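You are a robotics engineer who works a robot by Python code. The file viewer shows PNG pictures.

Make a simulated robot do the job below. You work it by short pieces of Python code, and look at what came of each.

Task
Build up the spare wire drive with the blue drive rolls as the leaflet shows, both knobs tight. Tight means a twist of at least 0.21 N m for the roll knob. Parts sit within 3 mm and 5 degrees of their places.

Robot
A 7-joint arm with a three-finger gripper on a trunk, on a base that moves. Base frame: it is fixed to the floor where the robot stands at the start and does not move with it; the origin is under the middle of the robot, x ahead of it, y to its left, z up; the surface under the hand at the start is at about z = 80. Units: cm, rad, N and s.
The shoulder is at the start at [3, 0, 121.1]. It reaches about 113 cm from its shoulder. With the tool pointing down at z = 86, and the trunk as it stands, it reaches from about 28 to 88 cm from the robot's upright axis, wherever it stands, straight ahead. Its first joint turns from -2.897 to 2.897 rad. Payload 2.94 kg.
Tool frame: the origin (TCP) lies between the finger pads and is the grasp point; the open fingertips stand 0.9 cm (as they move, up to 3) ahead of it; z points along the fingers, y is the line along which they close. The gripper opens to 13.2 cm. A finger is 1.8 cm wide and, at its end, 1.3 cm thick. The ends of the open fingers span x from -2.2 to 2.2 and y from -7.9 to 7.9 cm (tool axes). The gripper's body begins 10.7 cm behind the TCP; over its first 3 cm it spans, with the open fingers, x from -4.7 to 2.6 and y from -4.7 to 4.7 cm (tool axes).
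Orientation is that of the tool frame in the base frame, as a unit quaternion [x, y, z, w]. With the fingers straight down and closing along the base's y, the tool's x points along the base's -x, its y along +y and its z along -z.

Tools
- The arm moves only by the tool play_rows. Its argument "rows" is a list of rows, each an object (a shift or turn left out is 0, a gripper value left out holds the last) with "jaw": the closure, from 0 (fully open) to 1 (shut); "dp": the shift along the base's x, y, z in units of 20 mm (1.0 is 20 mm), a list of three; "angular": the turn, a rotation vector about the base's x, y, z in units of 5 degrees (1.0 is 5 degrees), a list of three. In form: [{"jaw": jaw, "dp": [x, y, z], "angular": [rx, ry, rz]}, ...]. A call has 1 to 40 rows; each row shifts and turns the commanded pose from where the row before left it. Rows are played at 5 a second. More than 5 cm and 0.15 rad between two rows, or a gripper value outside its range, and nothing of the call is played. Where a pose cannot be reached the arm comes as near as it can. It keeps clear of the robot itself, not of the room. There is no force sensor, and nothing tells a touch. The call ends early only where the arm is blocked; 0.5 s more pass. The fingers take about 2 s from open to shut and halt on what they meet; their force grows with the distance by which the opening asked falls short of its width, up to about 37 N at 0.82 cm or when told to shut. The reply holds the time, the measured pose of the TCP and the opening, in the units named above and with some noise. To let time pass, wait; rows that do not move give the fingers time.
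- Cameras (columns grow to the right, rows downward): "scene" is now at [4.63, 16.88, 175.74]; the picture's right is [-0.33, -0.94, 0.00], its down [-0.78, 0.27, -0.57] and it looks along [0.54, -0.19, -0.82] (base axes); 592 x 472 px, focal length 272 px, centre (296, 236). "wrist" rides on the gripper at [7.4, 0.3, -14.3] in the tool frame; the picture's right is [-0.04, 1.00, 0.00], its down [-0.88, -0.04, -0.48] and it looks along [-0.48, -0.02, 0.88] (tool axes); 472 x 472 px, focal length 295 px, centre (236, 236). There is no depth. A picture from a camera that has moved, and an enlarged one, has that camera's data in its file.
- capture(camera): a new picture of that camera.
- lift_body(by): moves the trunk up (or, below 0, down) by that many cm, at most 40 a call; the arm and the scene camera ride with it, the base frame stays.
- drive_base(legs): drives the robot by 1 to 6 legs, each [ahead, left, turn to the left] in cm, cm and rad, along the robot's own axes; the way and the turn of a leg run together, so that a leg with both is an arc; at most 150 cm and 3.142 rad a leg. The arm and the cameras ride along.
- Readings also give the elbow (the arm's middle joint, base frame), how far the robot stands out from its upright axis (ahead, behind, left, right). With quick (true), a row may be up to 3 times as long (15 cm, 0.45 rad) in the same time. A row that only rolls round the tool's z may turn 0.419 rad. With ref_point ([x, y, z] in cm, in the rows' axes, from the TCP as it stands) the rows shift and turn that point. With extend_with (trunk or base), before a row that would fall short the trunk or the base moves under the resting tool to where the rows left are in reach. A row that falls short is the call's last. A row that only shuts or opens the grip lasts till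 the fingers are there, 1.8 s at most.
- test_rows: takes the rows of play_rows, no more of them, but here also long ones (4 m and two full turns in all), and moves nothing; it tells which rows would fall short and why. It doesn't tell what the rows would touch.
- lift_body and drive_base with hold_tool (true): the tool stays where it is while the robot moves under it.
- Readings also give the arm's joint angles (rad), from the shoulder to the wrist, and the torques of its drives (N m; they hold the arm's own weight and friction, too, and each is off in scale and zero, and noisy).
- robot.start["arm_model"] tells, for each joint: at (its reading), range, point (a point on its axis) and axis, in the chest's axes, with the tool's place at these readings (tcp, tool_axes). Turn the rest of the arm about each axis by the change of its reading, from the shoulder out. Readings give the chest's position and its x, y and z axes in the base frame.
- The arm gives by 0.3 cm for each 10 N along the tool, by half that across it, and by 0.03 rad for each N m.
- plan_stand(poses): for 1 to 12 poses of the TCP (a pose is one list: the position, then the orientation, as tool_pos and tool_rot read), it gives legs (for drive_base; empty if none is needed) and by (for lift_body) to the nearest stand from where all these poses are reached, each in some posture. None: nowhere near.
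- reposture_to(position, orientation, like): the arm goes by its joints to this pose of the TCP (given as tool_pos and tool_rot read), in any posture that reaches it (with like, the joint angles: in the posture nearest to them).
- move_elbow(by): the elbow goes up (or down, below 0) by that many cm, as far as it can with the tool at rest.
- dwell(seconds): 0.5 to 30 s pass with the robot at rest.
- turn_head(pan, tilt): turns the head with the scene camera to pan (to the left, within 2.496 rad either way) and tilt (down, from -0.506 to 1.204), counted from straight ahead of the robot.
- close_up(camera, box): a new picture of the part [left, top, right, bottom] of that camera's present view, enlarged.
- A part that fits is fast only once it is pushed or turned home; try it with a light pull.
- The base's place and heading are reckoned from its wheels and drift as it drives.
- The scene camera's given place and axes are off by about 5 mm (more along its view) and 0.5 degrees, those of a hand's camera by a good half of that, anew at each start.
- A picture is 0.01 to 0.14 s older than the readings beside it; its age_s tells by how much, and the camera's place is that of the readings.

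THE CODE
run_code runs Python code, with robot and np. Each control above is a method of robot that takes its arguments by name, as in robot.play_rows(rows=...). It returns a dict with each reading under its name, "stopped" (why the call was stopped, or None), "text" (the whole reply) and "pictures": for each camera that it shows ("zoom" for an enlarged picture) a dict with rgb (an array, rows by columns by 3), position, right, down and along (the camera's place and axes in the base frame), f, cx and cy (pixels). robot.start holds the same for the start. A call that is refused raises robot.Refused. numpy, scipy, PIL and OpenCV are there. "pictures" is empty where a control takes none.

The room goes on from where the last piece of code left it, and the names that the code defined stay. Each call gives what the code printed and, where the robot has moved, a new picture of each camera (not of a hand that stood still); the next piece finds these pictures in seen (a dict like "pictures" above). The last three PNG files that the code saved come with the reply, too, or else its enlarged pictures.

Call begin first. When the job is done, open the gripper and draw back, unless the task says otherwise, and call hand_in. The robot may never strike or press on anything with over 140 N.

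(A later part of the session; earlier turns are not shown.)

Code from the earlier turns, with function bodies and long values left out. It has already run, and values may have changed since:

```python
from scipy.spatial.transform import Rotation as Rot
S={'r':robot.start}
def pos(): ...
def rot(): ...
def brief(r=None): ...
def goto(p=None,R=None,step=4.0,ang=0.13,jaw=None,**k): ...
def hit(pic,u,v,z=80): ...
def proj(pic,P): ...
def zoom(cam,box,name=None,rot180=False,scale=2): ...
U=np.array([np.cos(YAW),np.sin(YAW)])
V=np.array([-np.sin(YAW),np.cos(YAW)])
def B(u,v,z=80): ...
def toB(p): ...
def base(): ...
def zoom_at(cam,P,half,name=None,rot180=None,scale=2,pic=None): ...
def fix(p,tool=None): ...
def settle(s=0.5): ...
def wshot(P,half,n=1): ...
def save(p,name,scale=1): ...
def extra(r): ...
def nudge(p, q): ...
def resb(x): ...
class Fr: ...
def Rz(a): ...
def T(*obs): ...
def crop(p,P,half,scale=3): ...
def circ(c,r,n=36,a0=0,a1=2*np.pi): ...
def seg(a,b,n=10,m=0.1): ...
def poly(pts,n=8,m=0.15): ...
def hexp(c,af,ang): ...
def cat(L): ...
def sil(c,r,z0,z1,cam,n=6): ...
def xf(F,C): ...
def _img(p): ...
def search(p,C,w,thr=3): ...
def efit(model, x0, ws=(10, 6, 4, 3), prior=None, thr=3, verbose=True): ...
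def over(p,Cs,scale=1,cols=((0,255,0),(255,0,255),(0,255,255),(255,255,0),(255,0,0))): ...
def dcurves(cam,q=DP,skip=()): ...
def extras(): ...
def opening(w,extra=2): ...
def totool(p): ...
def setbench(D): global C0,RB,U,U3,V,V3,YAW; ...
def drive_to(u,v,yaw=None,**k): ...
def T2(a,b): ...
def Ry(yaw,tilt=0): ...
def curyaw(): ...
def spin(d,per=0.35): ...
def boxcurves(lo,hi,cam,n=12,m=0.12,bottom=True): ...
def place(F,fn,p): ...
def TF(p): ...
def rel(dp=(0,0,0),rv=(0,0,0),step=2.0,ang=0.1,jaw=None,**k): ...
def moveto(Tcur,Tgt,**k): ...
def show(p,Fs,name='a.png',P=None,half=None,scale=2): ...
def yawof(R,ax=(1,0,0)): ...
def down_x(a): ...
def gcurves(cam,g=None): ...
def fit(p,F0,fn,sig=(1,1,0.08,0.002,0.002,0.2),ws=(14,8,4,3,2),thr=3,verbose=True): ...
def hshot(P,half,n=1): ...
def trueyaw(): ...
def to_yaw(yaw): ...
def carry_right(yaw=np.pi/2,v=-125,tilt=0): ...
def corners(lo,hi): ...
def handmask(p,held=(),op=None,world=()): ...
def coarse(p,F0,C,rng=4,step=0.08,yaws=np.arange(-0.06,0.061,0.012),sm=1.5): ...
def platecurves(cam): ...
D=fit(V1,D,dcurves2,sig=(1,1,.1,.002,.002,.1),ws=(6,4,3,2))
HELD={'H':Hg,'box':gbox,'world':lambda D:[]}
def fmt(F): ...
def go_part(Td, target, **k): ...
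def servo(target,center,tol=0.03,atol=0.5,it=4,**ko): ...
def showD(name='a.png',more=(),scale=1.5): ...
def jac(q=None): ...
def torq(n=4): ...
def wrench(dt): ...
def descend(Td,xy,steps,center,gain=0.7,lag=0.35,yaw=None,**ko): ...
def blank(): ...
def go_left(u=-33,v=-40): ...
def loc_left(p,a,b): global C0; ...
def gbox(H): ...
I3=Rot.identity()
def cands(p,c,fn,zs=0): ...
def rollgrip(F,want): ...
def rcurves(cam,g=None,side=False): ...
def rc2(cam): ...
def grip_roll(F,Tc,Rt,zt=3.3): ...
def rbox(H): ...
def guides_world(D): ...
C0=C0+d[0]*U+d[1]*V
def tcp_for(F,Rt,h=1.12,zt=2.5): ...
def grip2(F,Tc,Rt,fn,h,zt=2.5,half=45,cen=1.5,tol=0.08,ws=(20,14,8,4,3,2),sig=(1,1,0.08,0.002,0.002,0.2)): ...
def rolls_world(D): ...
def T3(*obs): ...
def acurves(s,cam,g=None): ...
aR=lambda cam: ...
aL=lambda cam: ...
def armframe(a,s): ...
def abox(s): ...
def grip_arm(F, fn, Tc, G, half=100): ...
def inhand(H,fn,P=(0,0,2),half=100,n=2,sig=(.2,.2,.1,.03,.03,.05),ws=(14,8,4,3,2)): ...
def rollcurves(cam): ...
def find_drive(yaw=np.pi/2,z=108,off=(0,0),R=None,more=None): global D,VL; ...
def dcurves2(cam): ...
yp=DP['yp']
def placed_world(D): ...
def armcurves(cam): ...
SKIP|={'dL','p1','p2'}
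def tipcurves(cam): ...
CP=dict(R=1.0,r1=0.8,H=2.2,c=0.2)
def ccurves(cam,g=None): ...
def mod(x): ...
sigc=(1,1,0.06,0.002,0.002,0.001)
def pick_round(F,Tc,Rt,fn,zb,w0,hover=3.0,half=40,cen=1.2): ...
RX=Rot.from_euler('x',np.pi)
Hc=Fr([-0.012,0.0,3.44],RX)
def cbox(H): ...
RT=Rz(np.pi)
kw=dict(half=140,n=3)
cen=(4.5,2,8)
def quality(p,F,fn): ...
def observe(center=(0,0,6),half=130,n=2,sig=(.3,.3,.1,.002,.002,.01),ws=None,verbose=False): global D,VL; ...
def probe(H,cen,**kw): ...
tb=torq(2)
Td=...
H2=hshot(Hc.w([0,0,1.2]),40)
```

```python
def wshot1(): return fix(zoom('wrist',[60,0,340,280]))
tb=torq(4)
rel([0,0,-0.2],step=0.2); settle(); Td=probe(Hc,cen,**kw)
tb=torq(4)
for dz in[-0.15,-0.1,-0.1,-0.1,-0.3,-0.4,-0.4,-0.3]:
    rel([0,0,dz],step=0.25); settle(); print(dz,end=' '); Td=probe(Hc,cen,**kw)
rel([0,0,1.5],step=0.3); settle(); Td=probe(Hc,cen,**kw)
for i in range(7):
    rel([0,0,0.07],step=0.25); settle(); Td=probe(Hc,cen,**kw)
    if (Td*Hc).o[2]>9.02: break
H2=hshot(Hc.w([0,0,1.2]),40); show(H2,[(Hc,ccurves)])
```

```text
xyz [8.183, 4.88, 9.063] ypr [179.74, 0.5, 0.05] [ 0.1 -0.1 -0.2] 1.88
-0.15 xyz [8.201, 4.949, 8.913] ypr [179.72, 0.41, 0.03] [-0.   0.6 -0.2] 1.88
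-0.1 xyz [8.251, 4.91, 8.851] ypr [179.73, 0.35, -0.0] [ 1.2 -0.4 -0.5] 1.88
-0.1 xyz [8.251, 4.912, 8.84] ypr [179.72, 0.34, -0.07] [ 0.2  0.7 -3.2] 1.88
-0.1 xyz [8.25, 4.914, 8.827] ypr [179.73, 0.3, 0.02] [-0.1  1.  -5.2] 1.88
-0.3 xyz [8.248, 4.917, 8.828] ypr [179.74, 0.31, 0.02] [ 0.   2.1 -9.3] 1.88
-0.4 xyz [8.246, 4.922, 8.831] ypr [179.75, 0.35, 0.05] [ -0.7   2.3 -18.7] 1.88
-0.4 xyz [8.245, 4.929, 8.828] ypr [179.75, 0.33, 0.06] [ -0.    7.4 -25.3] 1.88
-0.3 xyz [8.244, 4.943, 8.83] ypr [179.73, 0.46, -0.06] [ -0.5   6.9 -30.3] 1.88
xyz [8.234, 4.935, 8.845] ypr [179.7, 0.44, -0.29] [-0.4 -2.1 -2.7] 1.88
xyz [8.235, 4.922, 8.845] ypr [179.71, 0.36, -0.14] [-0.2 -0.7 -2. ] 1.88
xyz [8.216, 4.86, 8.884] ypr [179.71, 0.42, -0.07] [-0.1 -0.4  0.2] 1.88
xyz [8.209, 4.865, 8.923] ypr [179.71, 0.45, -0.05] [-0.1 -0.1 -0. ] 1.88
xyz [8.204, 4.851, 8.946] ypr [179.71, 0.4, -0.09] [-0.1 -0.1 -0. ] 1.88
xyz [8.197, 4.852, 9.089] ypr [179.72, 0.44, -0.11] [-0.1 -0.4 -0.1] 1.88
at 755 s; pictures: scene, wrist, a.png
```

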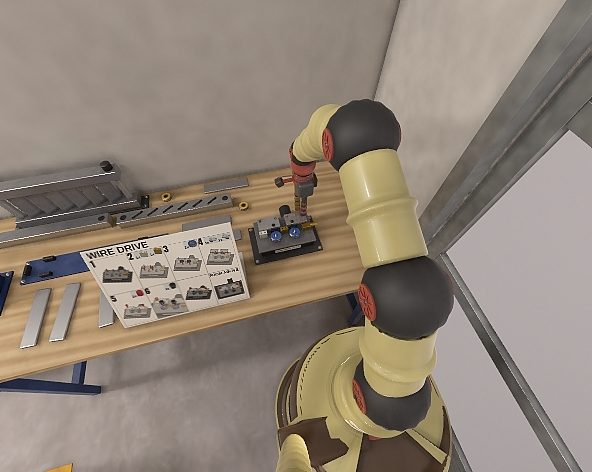

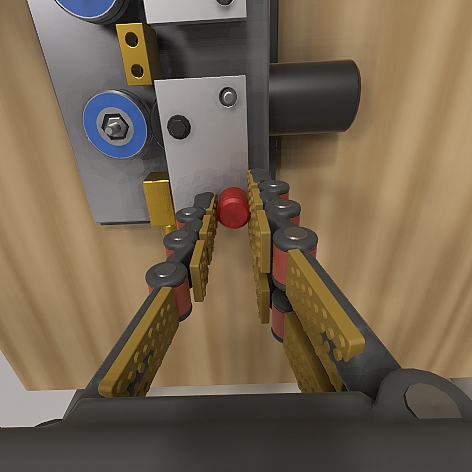

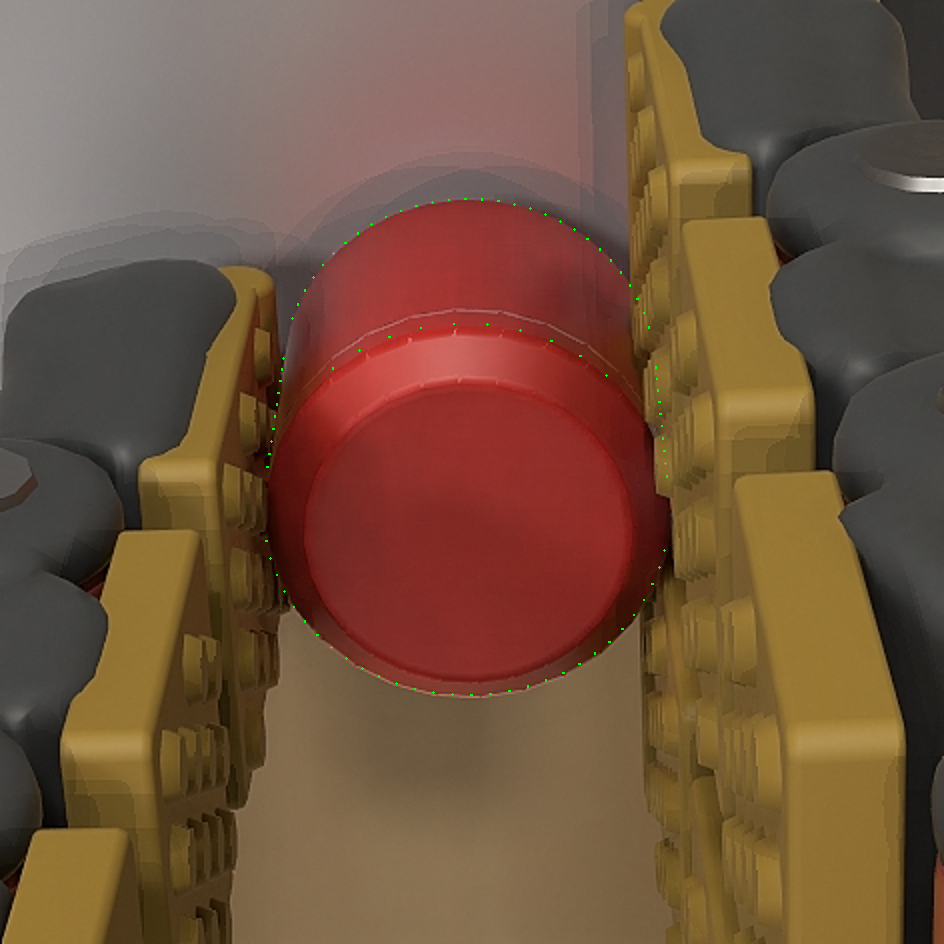

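```python
rel([0,0,1.7],step=0.3)
Td=servo(Fr([8.2,yp,10.75],RT),cen,tol=0.04,atol=0.5,it=3,**kw)
Td=descend(Td,(8.2,yp),[0.35]*4+[0.2,0.15],cen,lag=0.35,**kw)
tb=torq(4)
for dz in[-0.1,-0.1,-0.1,-0.2,-0.2,-0.3,-0.3]:
    rel([0,0,dz],step=0.25); settle(); print(dz,end=' '); Td=probe(Hc,cen,**kw)
rel([0,0,0.9],step=0.3); settle(); Td=probe(Hc,cen,**kw)
for i in range(7):
    rel([0,0,0.07],step=0.25); settle(); Td=probe(Hc,cen,**kw); f=wrench(torq(3)-tb)[2]
    if (Td*Hc).o[2]>9.0 or f>2.2: break
showD(more=[(D*Td*Hc,ccurves)],scale=1)
```

```text
part xyz [8.206, 4.961, 10.723] ypr [179.69, 0.34, -0.06]
 part xyz [8.246, 4.873, 10.767] ypr [-179.87, -0.15, -0.07]
 part xyz [8.136, 4.89, 10.724] ypr [-179.84, -0.1, -0.15]
 part xyz [8.162, 4.862, 10.778] ypr [-179.82, 0.55, 0.09]
 cmd z 10.43 xyz [8.152, 4.908, 10.49] ypr [-179.87, 0.68, 0.0] F [-0.1 -0.6  0.2]
 cmd z 10.08 xyz [8.242, 4.904, 10.104] ypr [-179.84, 0.47, 0.0] F [-0.3 -0.2 -0.2]
 cmd z 9.73 xyz [8.25, 4.868, 9.763] ypr [179.7, 0.37, 0.04] F [ 0.2 -0.6  0.1]
 cmd z 9.38 xyz [8.215, 4.856, 9.382] ypr [179.69, 0.51, 0.09] F [ 0.1 -0.6  0.2]
 cmd z 9.18 xyz [8.206, 4.849, 9.136] ypr [179.72, 0.49, 0.04] F [-0.1 -1.4  0.3]
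 cmd z 9.03 xyz [8.212, 4.897, 8.989] ypr [179.73, 0.49, 0.05] F [-0.2 -1.   0.4]
-0.1 xyz [8.207, 4.892, 8.943] ypr [179.67, 0.54, 0.1] [ 0.  -0.2 -0. ] 1.88
-0.1 xyz [8.215, 4.946, 8.876] ypr [179.68, 0.52, 0.05] [-0.1 -0.5 -1.9] 1.88
-0.1 xyz [8.211, 4.953, 8.874] ypr [179.69, 0.56, -0.0] [-0.   0.3 -3.7] 1.88
-0.2 xyz [8.208, 4.945, 8.842] ypr [179.71, 0.54, 0.03] [-2.2  2.5 -8.2] 1.88
-0.2 xyz [8.199, 4.955, 8.878] ypr [179.71, 0.58, 0.05] [ -2.5   3.1 -12. ] 1.88
-0.3 xyz [8.197, 4.947, 8.844] ypr [179.74, 0.43, 0.1] [ -0.    4.4 -16. ] 1.88
-0.3 xyz [8.202, 4.943, 8.818] ypr [179.71, 0.38, 0.18] [ -0.3   6.8 -24. ] 1.88
xyz [8.202, 4.952, 8.914] ypr [179.64, 0.52, 0.05] [ 2.6 -0.1 -5.7] 1.88
xyz [8.202, 4.934, 8.834] ypr [179.72, 0.44, 0.17] [-0.   0.5 -5.9] 1.88
xyz [8.2, 4.914, 8.956] ypr [179.62, 0.58, 0.14] [ 0.4  2.5 -4.6] 1.88
xyz [8.196, 4.905, 8.911] ypr [179.67, 0.57, 0.25] [ 0.6  2.  -2.7] 1.88
xyz [8.199, 4.898, 8.876] ypr [179.7, 0.43, 0.27] [ 0.4  1.5 -2.6] 1.88
xyz [8.202, 4.91, 8.945] ypr [179.6, 0.49, 0.17] [0.7 2.9 0.2] 1.88
xyz [8.202, 4.912, 8.944] ypr [179.57, 0.52, 0.2] [0.7 3.  2.6] 1.88
at 800 s; pictures: scene, wrist, a.png
```

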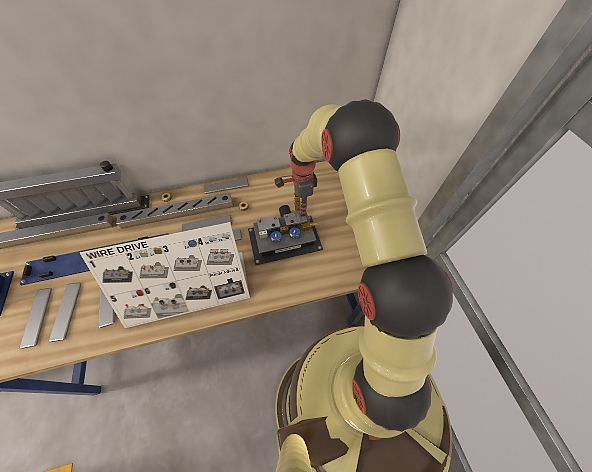

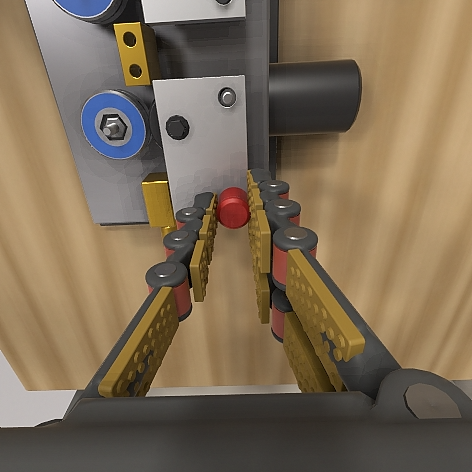

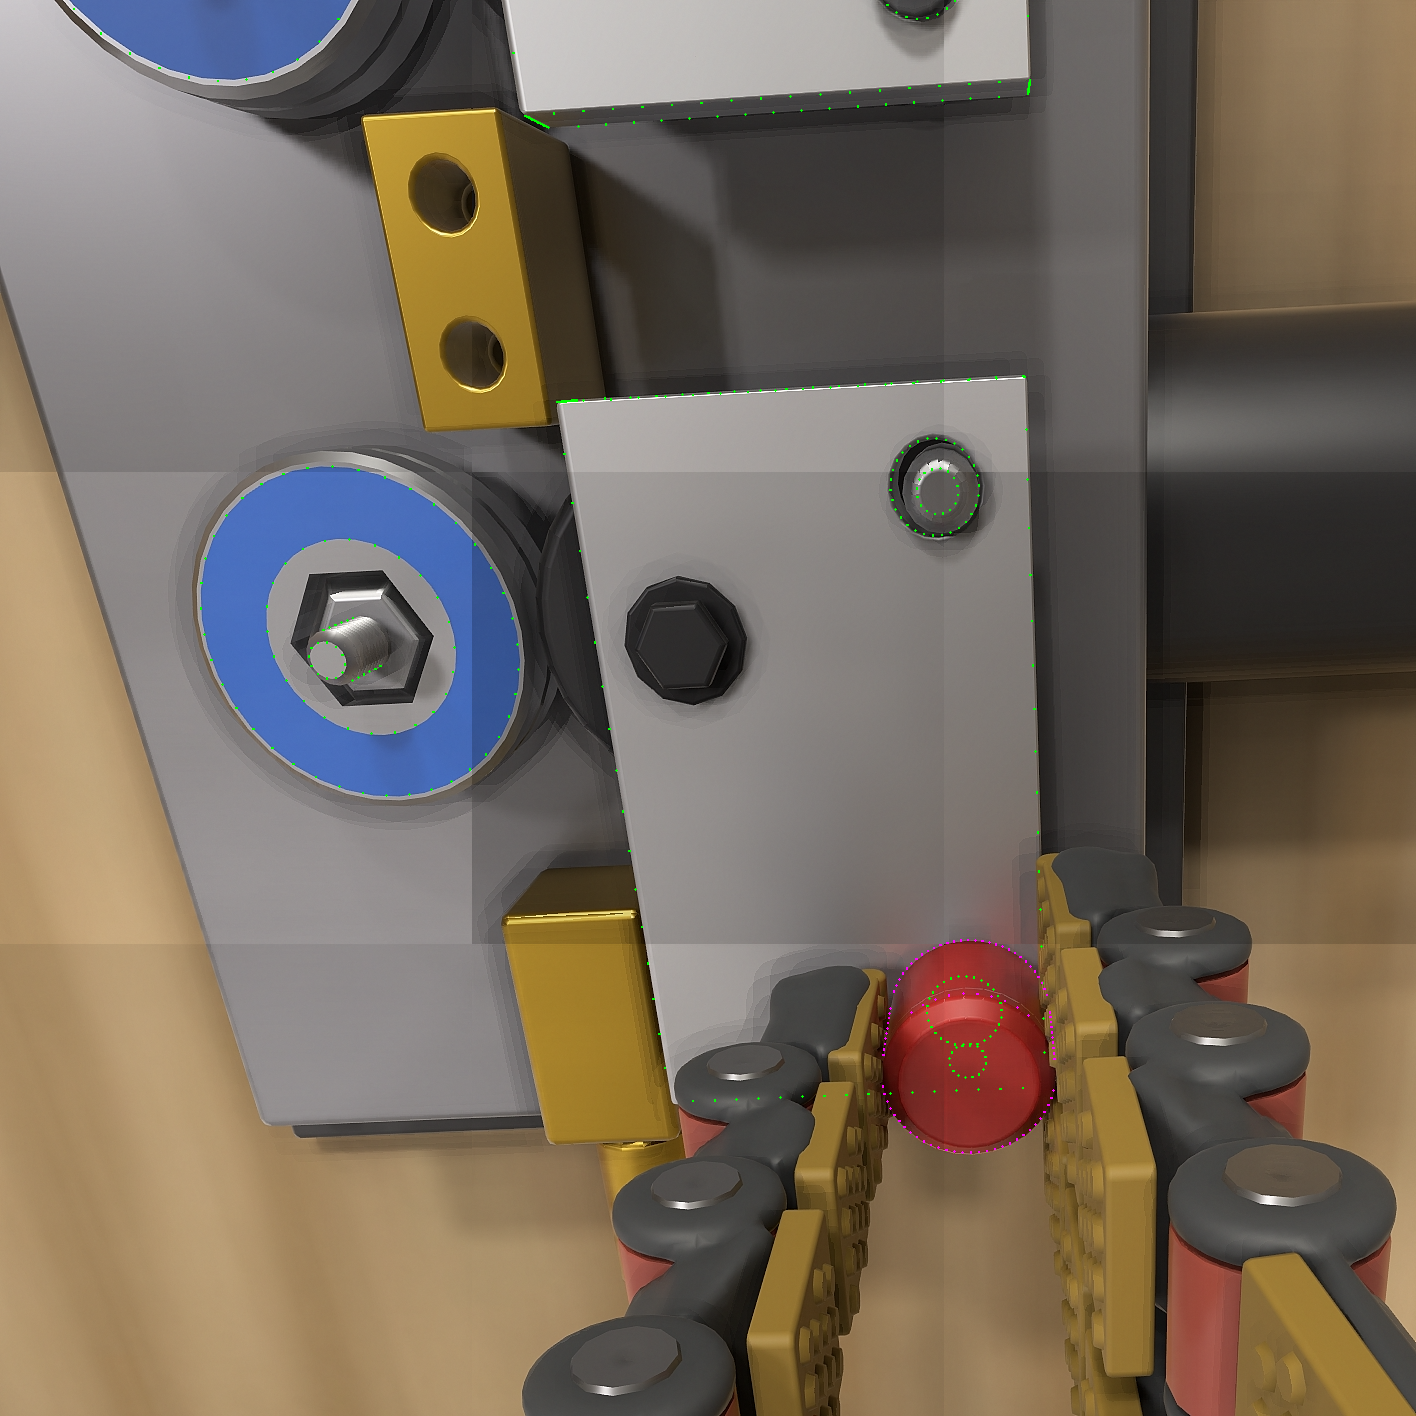

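```python
rel([0,0,-0.15])
opening(2.8,2)
rel([0,0,3],step=1)
HELD['H']=None
SKIP|={'t4'}
rel([0,0,4],step=2)
print(brief())
import inspect
```

```text
t 803.8 pos [100.3, -72.54, 99.3] q [0.564, 0.826, -0.004, 0.002] open 2.78 stopped None
None
at 804 s; pictures: scene, wrist
```

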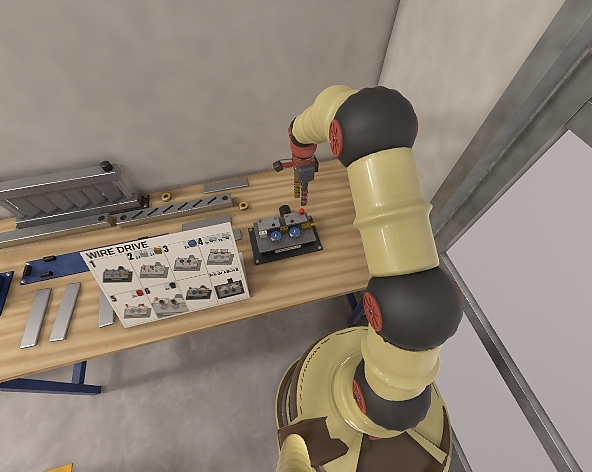

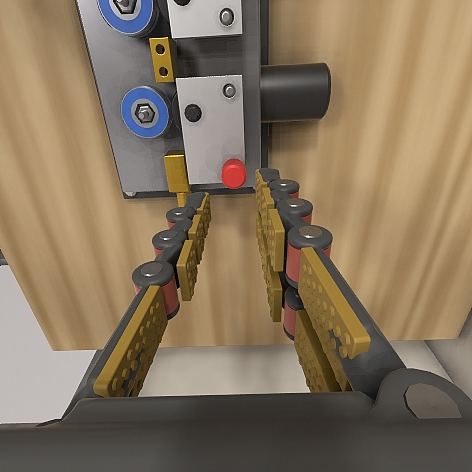

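```python
r=robot.close_up(camera='scene',box=[75,215,255,335]); save(r['pictures']['zoom']['rgb'],'l.png') if False else None
from PIL import Image
Image.fromarray(r['pictures']['zoom']['rgb']).save('l.png')
r=robot.close_up(camera='scene',box=[100,275,190,335]);Image.fromarray(r['pictures']['zoom']['rgb']).save('l2.png')
r=robot.close_up(camera='scene',box=[170,262,255,315]);Image.fromarray(r['pictures']['zoom']['rgb']).save('l3.png')
print(CP,sigc,HELD,SKIP)
```

```text
{'R': 0.998, 'r1': 0.8, 'H': 1.99, 'c': 0.2} (1, 1, 0.06, 0.002, 0.002, 0.001) {'H': None, 'box': <function cbox at 0x7f22d9c91620>, 'world': <function guides_world at 0x7f22d9cec220>} {'t4', 'gD', 'gC', 'p4', 'dR', 'p1', 'p2', 'gB', 'gA', 'dL', 'cL', 'cR', 'p3'}
at 804 s; pictures: l.png, l2.png, l3.png
```

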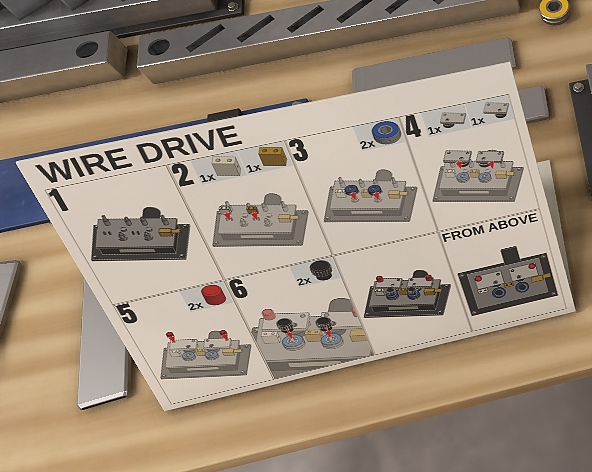

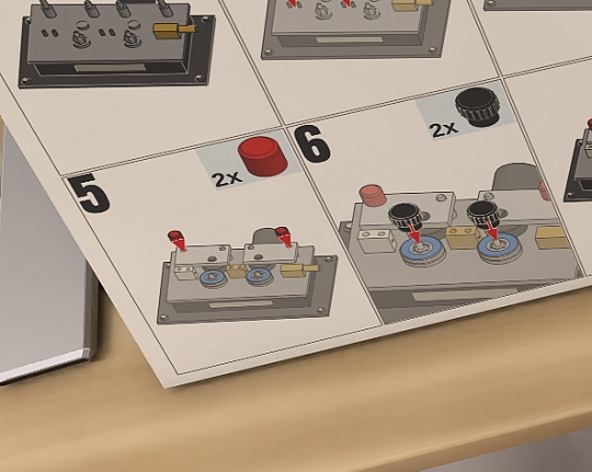

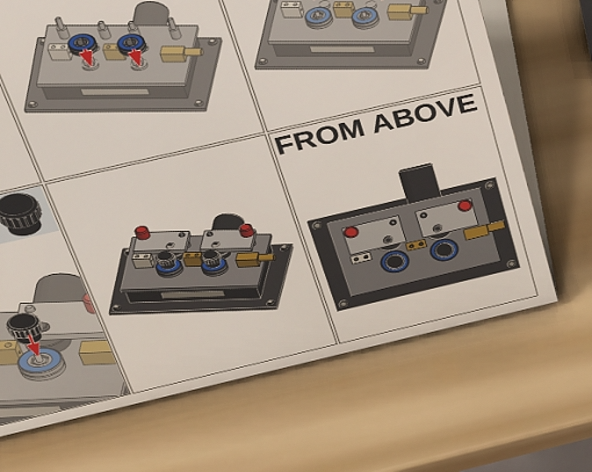

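```python
Td=observe((4.5,2,8),**kw); print(fmt(Td))
p=wshot(D.w([8.2,yp,9.8]),40)
Fc=fit(p,D*Fr([8.2,yp,8.83],I3),ccurves,sig=(.02,.02,1,.001,.001,.001),ws=(14,8,4,3,2)); print(fmt(D.inv()*Fc))
show(p,[(Fc,ccurves)],'a.png')
print(S['r']['joint angles'], trueyaw())
```

```text
xyz [8.173, 4.968, 19.333] ypr [179.65, 0.28, -179.82]
  efit n=78/90 med=0.10 in1=0.95
xyz [8.218, 4.899, 8.879] ypr [0.0, 0.0, 0.0]
[0.01, 0.4, 0.503, 1.395, -0.01, 0.843, 1.562] -1.5744219455526804
at 804 s; pictures: a.png
```

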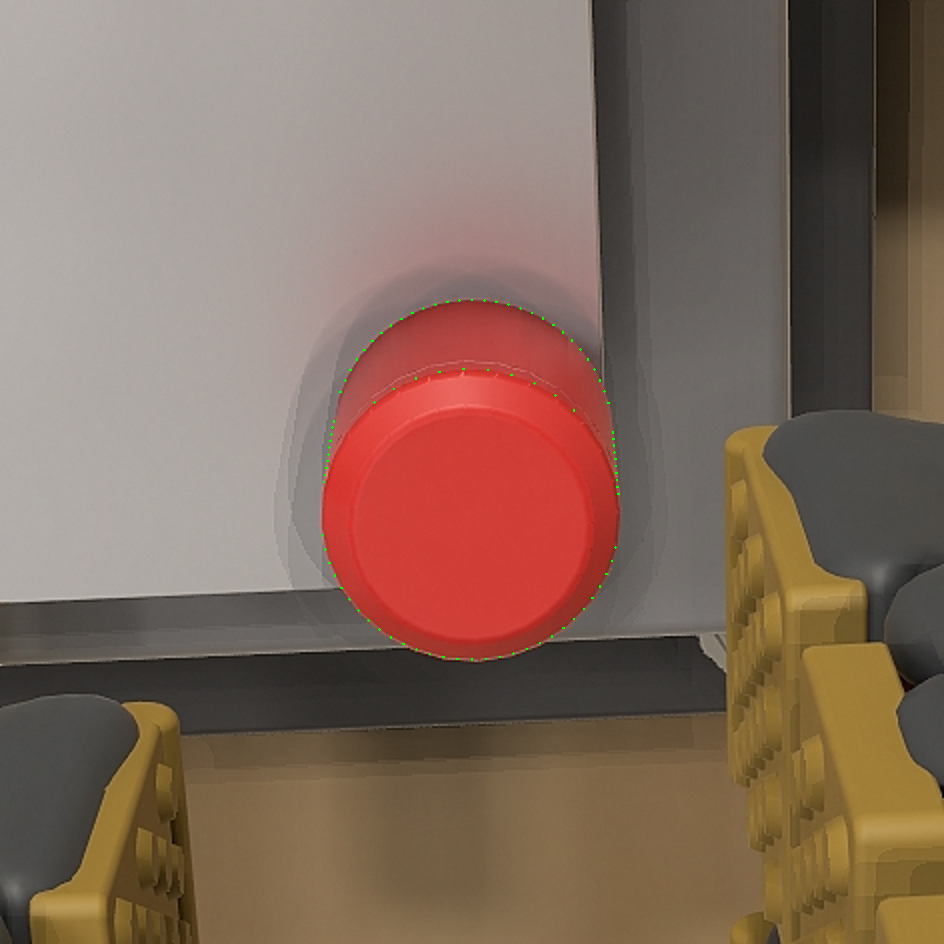

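```python
import linecache
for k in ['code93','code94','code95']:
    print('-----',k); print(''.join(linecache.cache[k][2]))
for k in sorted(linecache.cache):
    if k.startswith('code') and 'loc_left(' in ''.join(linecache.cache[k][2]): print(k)
rel([0,0,10],step=3)
go_left(-33,-40)
print(brief(), toB(pos()), toB(base()[:2]), S['r']['joint angles'])
```

```text
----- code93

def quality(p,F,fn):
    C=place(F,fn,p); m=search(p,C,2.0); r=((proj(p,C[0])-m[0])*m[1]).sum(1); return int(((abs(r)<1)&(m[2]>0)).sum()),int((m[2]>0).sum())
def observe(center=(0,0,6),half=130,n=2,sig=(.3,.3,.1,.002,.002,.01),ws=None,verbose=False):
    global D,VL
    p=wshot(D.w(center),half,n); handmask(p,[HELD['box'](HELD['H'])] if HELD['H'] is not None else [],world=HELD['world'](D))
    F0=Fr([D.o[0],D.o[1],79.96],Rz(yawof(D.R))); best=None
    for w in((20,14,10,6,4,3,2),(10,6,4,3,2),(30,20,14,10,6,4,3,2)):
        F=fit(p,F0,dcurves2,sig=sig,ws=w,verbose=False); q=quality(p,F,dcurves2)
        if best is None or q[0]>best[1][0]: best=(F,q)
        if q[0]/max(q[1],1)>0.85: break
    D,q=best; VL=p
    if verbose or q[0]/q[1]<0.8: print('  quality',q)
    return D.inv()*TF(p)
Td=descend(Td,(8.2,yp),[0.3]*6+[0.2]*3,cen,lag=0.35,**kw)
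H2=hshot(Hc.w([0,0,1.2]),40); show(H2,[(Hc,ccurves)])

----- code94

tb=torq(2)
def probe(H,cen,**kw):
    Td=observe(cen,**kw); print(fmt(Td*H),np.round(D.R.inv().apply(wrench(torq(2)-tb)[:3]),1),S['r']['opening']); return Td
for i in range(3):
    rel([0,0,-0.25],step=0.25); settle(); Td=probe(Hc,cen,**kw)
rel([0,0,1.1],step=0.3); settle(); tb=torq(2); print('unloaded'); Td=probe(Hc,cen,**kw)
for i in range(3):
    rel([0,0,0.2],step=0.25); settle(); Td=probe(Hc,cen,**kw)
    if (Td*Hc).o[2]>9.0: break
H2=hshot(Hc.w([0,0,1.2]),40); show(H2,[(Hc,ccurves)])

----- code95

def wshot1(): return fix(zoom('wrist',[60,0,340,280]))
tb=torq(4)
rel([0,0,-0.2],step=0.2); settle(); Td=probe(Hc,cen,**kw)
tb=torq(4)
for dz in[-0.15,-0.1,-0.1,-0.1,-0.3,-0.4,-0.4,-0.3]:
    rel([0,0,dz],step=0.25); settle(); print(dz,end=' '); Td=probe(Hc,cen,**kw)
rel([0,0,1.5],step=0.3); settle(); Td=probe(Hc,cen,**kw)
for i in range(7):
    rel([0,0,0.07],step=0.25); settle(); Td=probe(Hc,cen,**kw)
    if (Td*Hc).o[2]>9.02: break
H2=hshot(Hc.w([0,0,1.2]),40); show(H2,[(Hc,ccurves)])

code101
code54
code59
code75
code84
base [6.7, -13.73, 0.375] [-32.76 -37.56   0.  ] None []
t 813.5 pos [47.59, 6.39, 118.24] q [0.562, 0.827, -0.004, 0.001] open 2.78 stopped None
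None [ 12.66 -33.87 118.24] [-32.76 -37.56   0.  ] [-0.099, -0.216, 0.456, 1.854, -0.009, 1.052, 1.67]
at 813 s; pictures: scene, wrist
```

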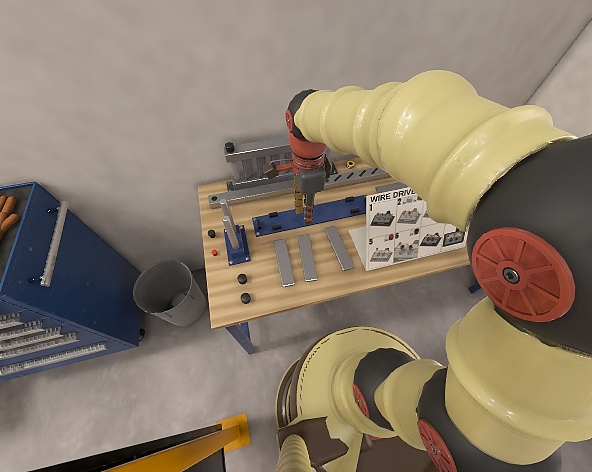

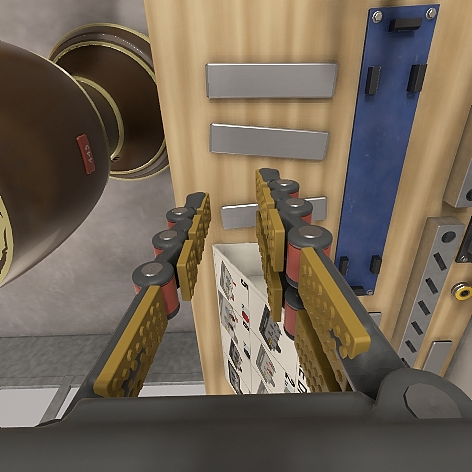

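```python
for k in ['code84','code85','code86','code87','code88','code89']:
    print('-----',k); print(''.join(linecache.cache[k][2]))
goto(B(30,-3,115),step=4); settle()
print(S['r']['joint angles'])
zoom_at('scene',B(30,-8,103),60,'z.png')
```

```text
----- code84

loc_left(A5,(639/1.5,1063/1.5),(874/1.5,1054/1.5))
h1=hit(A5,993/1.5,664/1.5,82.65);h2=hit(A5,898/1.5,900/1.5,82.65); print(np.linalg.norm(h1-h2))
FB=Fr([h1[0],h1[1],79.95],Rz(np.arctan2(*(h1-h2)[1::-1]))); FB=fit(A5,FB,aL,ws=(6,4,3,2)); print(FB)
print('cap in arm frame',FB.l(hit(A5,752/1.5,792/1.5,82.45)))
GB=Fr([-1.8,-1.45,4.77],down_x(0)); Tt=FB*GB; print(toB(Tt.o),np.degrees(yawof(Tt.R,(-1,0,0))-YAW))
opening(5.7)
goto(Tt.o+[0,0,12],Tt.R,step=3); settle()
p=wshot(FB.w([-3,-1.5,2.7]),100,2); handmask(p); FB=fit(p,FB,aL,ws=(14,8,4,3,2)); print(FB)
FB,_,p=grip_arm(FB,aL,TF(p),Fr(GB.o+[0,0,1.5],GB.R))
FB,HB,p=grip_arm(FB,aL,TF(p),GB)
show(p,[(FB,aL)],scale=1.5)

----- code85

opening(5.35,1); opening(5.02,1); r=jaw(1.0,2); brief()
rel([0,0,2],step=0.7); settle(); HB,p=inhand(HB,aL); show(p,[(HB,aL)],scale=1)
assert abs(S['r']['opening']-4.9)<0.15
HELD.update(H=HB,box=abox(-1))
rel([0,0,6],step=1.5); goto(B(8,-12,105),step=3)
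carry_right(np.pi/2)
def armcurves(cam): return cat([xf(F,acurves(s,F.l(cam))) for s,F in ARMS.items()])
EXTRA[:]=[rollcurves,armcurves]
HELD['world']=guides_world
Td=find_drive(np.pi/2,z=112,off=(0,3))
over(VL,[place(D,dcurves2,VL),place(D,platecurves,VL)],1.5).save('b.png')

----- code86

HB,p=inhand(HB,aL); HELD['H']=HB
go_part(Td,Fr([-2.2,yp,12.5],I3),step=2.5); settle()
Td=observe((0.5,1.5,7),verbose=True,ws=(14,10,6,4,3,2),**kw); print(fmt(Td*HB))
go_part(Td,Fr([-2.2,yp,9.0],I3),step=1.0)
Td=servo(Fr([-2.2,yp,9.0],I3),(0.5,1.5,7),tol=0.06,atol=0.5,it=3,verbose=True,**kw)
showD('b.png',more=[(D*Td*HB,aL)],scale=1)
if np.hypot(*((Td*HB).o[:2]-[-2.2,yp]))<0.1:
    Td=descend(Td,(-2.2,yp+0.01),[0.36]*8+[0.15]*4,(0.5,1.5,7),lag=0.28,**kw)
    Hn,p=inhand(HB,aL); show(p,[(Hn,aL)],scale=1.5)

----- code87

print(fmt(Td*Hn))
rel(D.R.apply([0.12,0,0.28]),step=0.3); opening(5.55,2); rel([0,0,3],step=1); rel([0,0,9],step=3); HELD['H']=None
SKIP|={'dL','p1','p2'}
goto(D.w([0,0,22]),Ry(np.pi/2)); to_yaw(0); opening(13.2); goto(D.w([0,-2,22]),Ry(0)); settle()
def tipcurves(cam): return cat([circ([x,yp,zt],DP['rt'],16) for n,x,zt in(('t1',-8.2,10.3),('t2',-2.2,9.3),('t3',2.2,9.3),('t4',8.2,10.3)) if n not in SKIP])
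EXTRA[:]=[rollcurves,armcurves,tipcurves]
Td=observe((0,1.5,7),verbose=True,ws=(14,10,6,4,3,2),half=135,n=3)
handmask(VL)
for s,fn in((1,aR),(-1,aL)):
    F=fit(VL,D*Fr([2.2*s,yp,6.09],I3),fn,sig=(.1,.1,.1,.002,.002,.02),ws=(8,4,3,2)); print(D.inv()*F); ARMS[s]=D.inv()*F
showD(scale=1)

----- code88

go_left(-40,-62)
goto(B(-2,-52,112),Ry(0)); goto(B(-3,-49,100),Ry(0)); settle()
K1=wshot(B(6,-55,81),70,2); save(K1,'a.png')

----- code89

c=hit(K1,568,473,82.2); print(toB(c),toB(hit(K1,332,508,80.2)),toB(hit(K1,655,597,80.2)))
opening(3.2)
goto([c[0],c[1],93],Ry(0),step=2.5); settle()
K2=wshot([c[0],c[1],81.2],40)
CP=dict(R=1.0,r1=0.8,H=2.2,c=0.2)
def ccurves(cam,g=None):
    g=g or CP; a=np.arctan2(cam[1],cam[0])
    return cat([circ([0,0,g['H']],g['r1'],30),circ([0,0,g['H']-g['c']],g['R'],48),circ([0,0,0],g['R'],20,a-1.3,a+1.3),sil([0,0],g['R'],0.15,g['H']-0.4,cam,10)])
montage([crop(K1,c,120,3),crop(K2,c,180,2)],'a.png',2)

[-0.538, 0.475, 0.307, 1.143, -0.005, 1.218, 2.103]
at 817 s; pictures: scene, wrist, z.png
```

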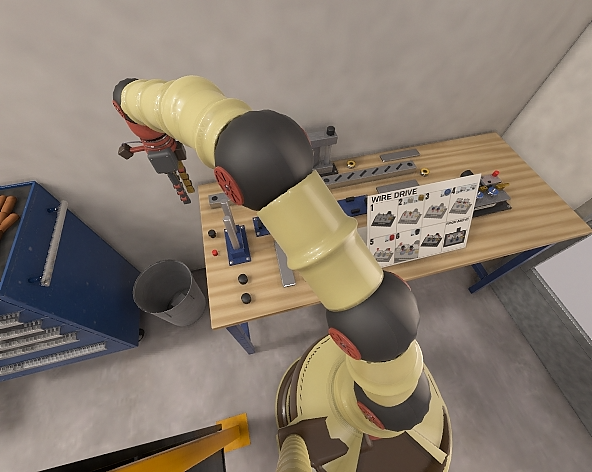

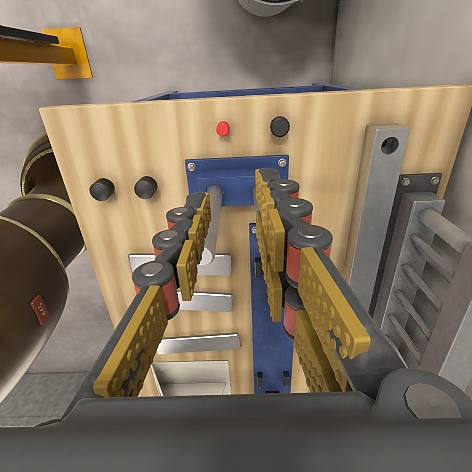

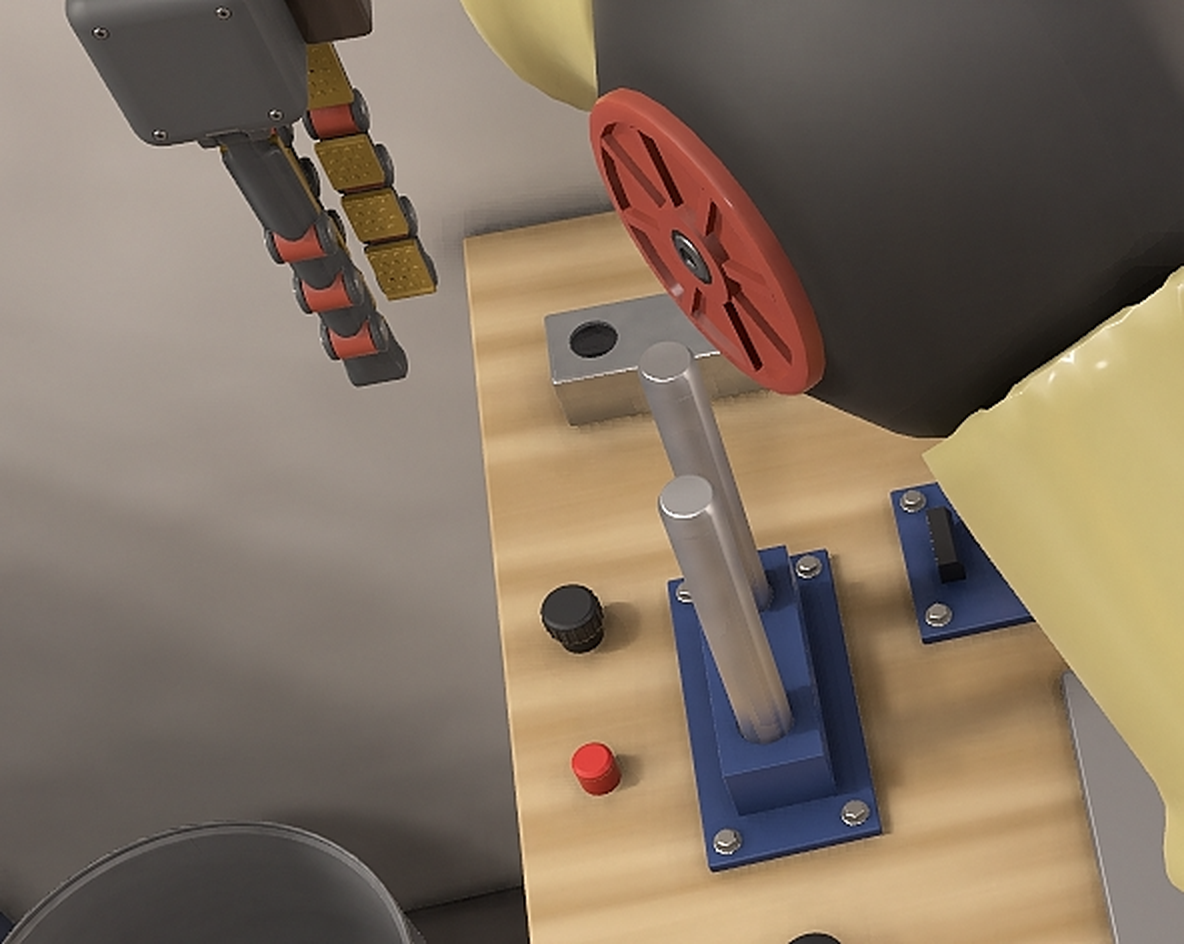

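```python
goto(B(28.5,-3,108),step=3); settle()
T=Fr(pos(),rot())
p=zoom_at('scene',T.w([0,0,-14]),55)
from PIL import ImageDraw
im=Image.fromarray(p['rgb']).resize((p['rgb'].shape[1]*2,p['rgb'].shape[0]*2),Image.LANCZOS); d=ImageDraw.Draw(im)
for z in (-11,-14,-17,-20,-23):
    for r,c in((5,'lime'),(7.5,'cyan')):
        P=T.w(circ([0,0,z],r,60)[0]); uv=proj(p,P)*2
        for u,v in uv: d.ellipse([u-1,v-1,u+1,v+1],fill=c)
im.save('a.png')
W1=wshot(B(31,-6,81),90,2); save(W1,'b.png')
```

```text
at 819 s; pictures: scene, wrist, a.png, b.png
```

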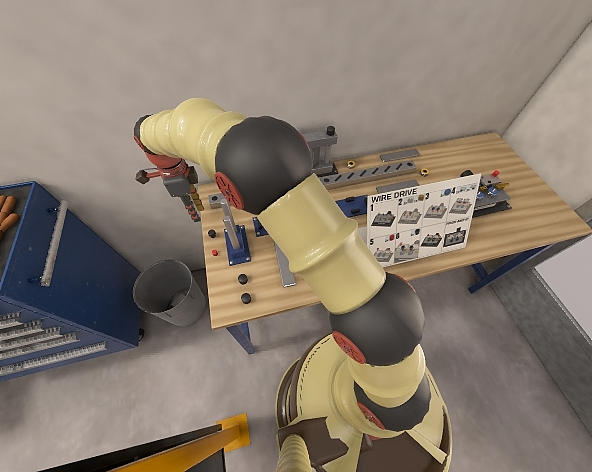

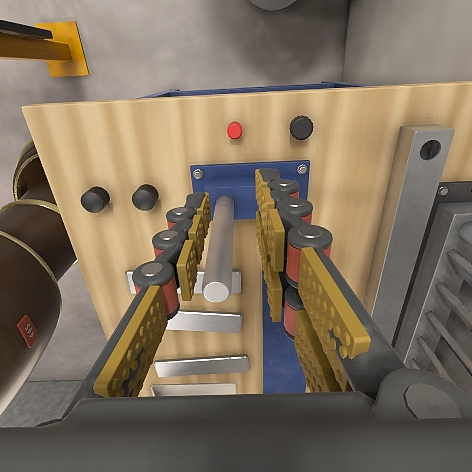

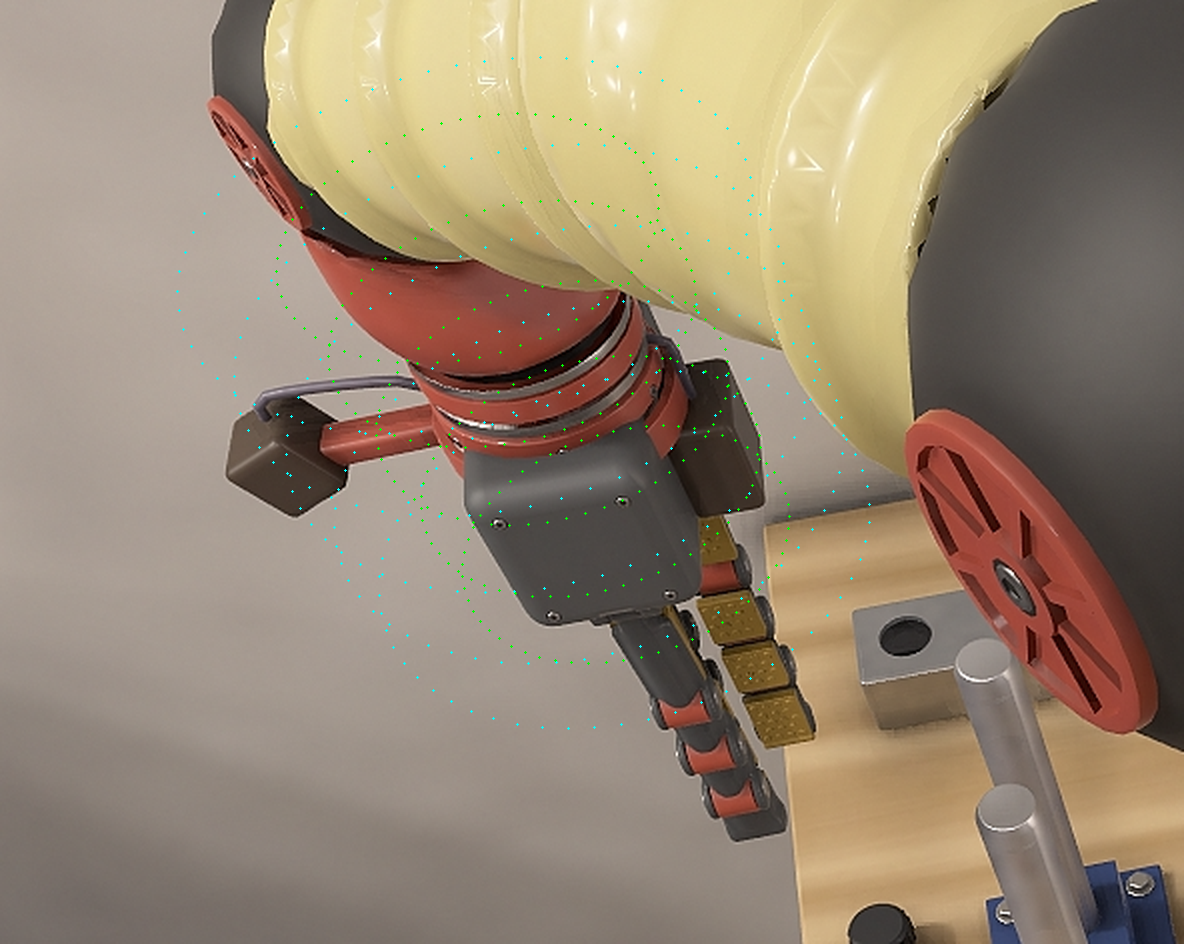

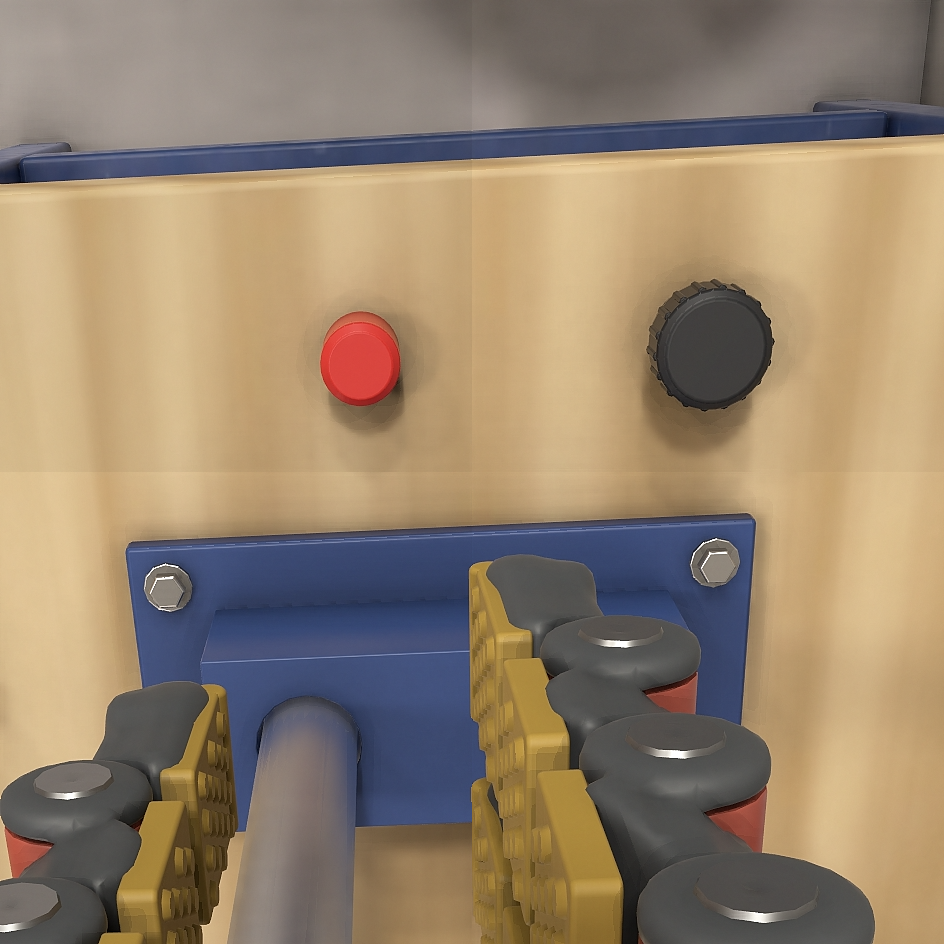

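```python
c=hit(W1,360,366,81.95); k=hit(W1,715,349,82.5); bl=hit(W1,167,591,81.25)
print(toB(c),toB(k),toB(bl))
wp=seen['wrist']; rt=hit(wp,216,292,103.3); print('rod top',toB(rt), 'dist',np.linalg.norm((rt-c)[:2]))
d=toB(bl)[:2]-[22.9,-10.24]; print(d); C0=C0+d[0]*U+d[1]*V
print(toB(c),toB(k),toB(rt))
opening(3.2)
goto([c[0],c[1],98],Ry(-np.pi/2),step=2.5); settle()
W2=wshot(B(31.5,-4.5,81),80,2); save(W2,'b.png')
zoom_at('scene',B(30,-8,100),55,'z.png')
```

```text
[28.24 -3.02 81.95] [36.86 -2.89 82.5 ] [22.76 -8.72 81.25]
rod top [ 26.29 -11.56 103.3 ] dist 8.766045634350768
[-0.14  1.52]
[28.38 -4.53 81.95] [37.  -4.4 82.5] [ 26.43 -13.08 103.3 ]
at 822 s; pictures: scene, wrist, b.png, z.png
```

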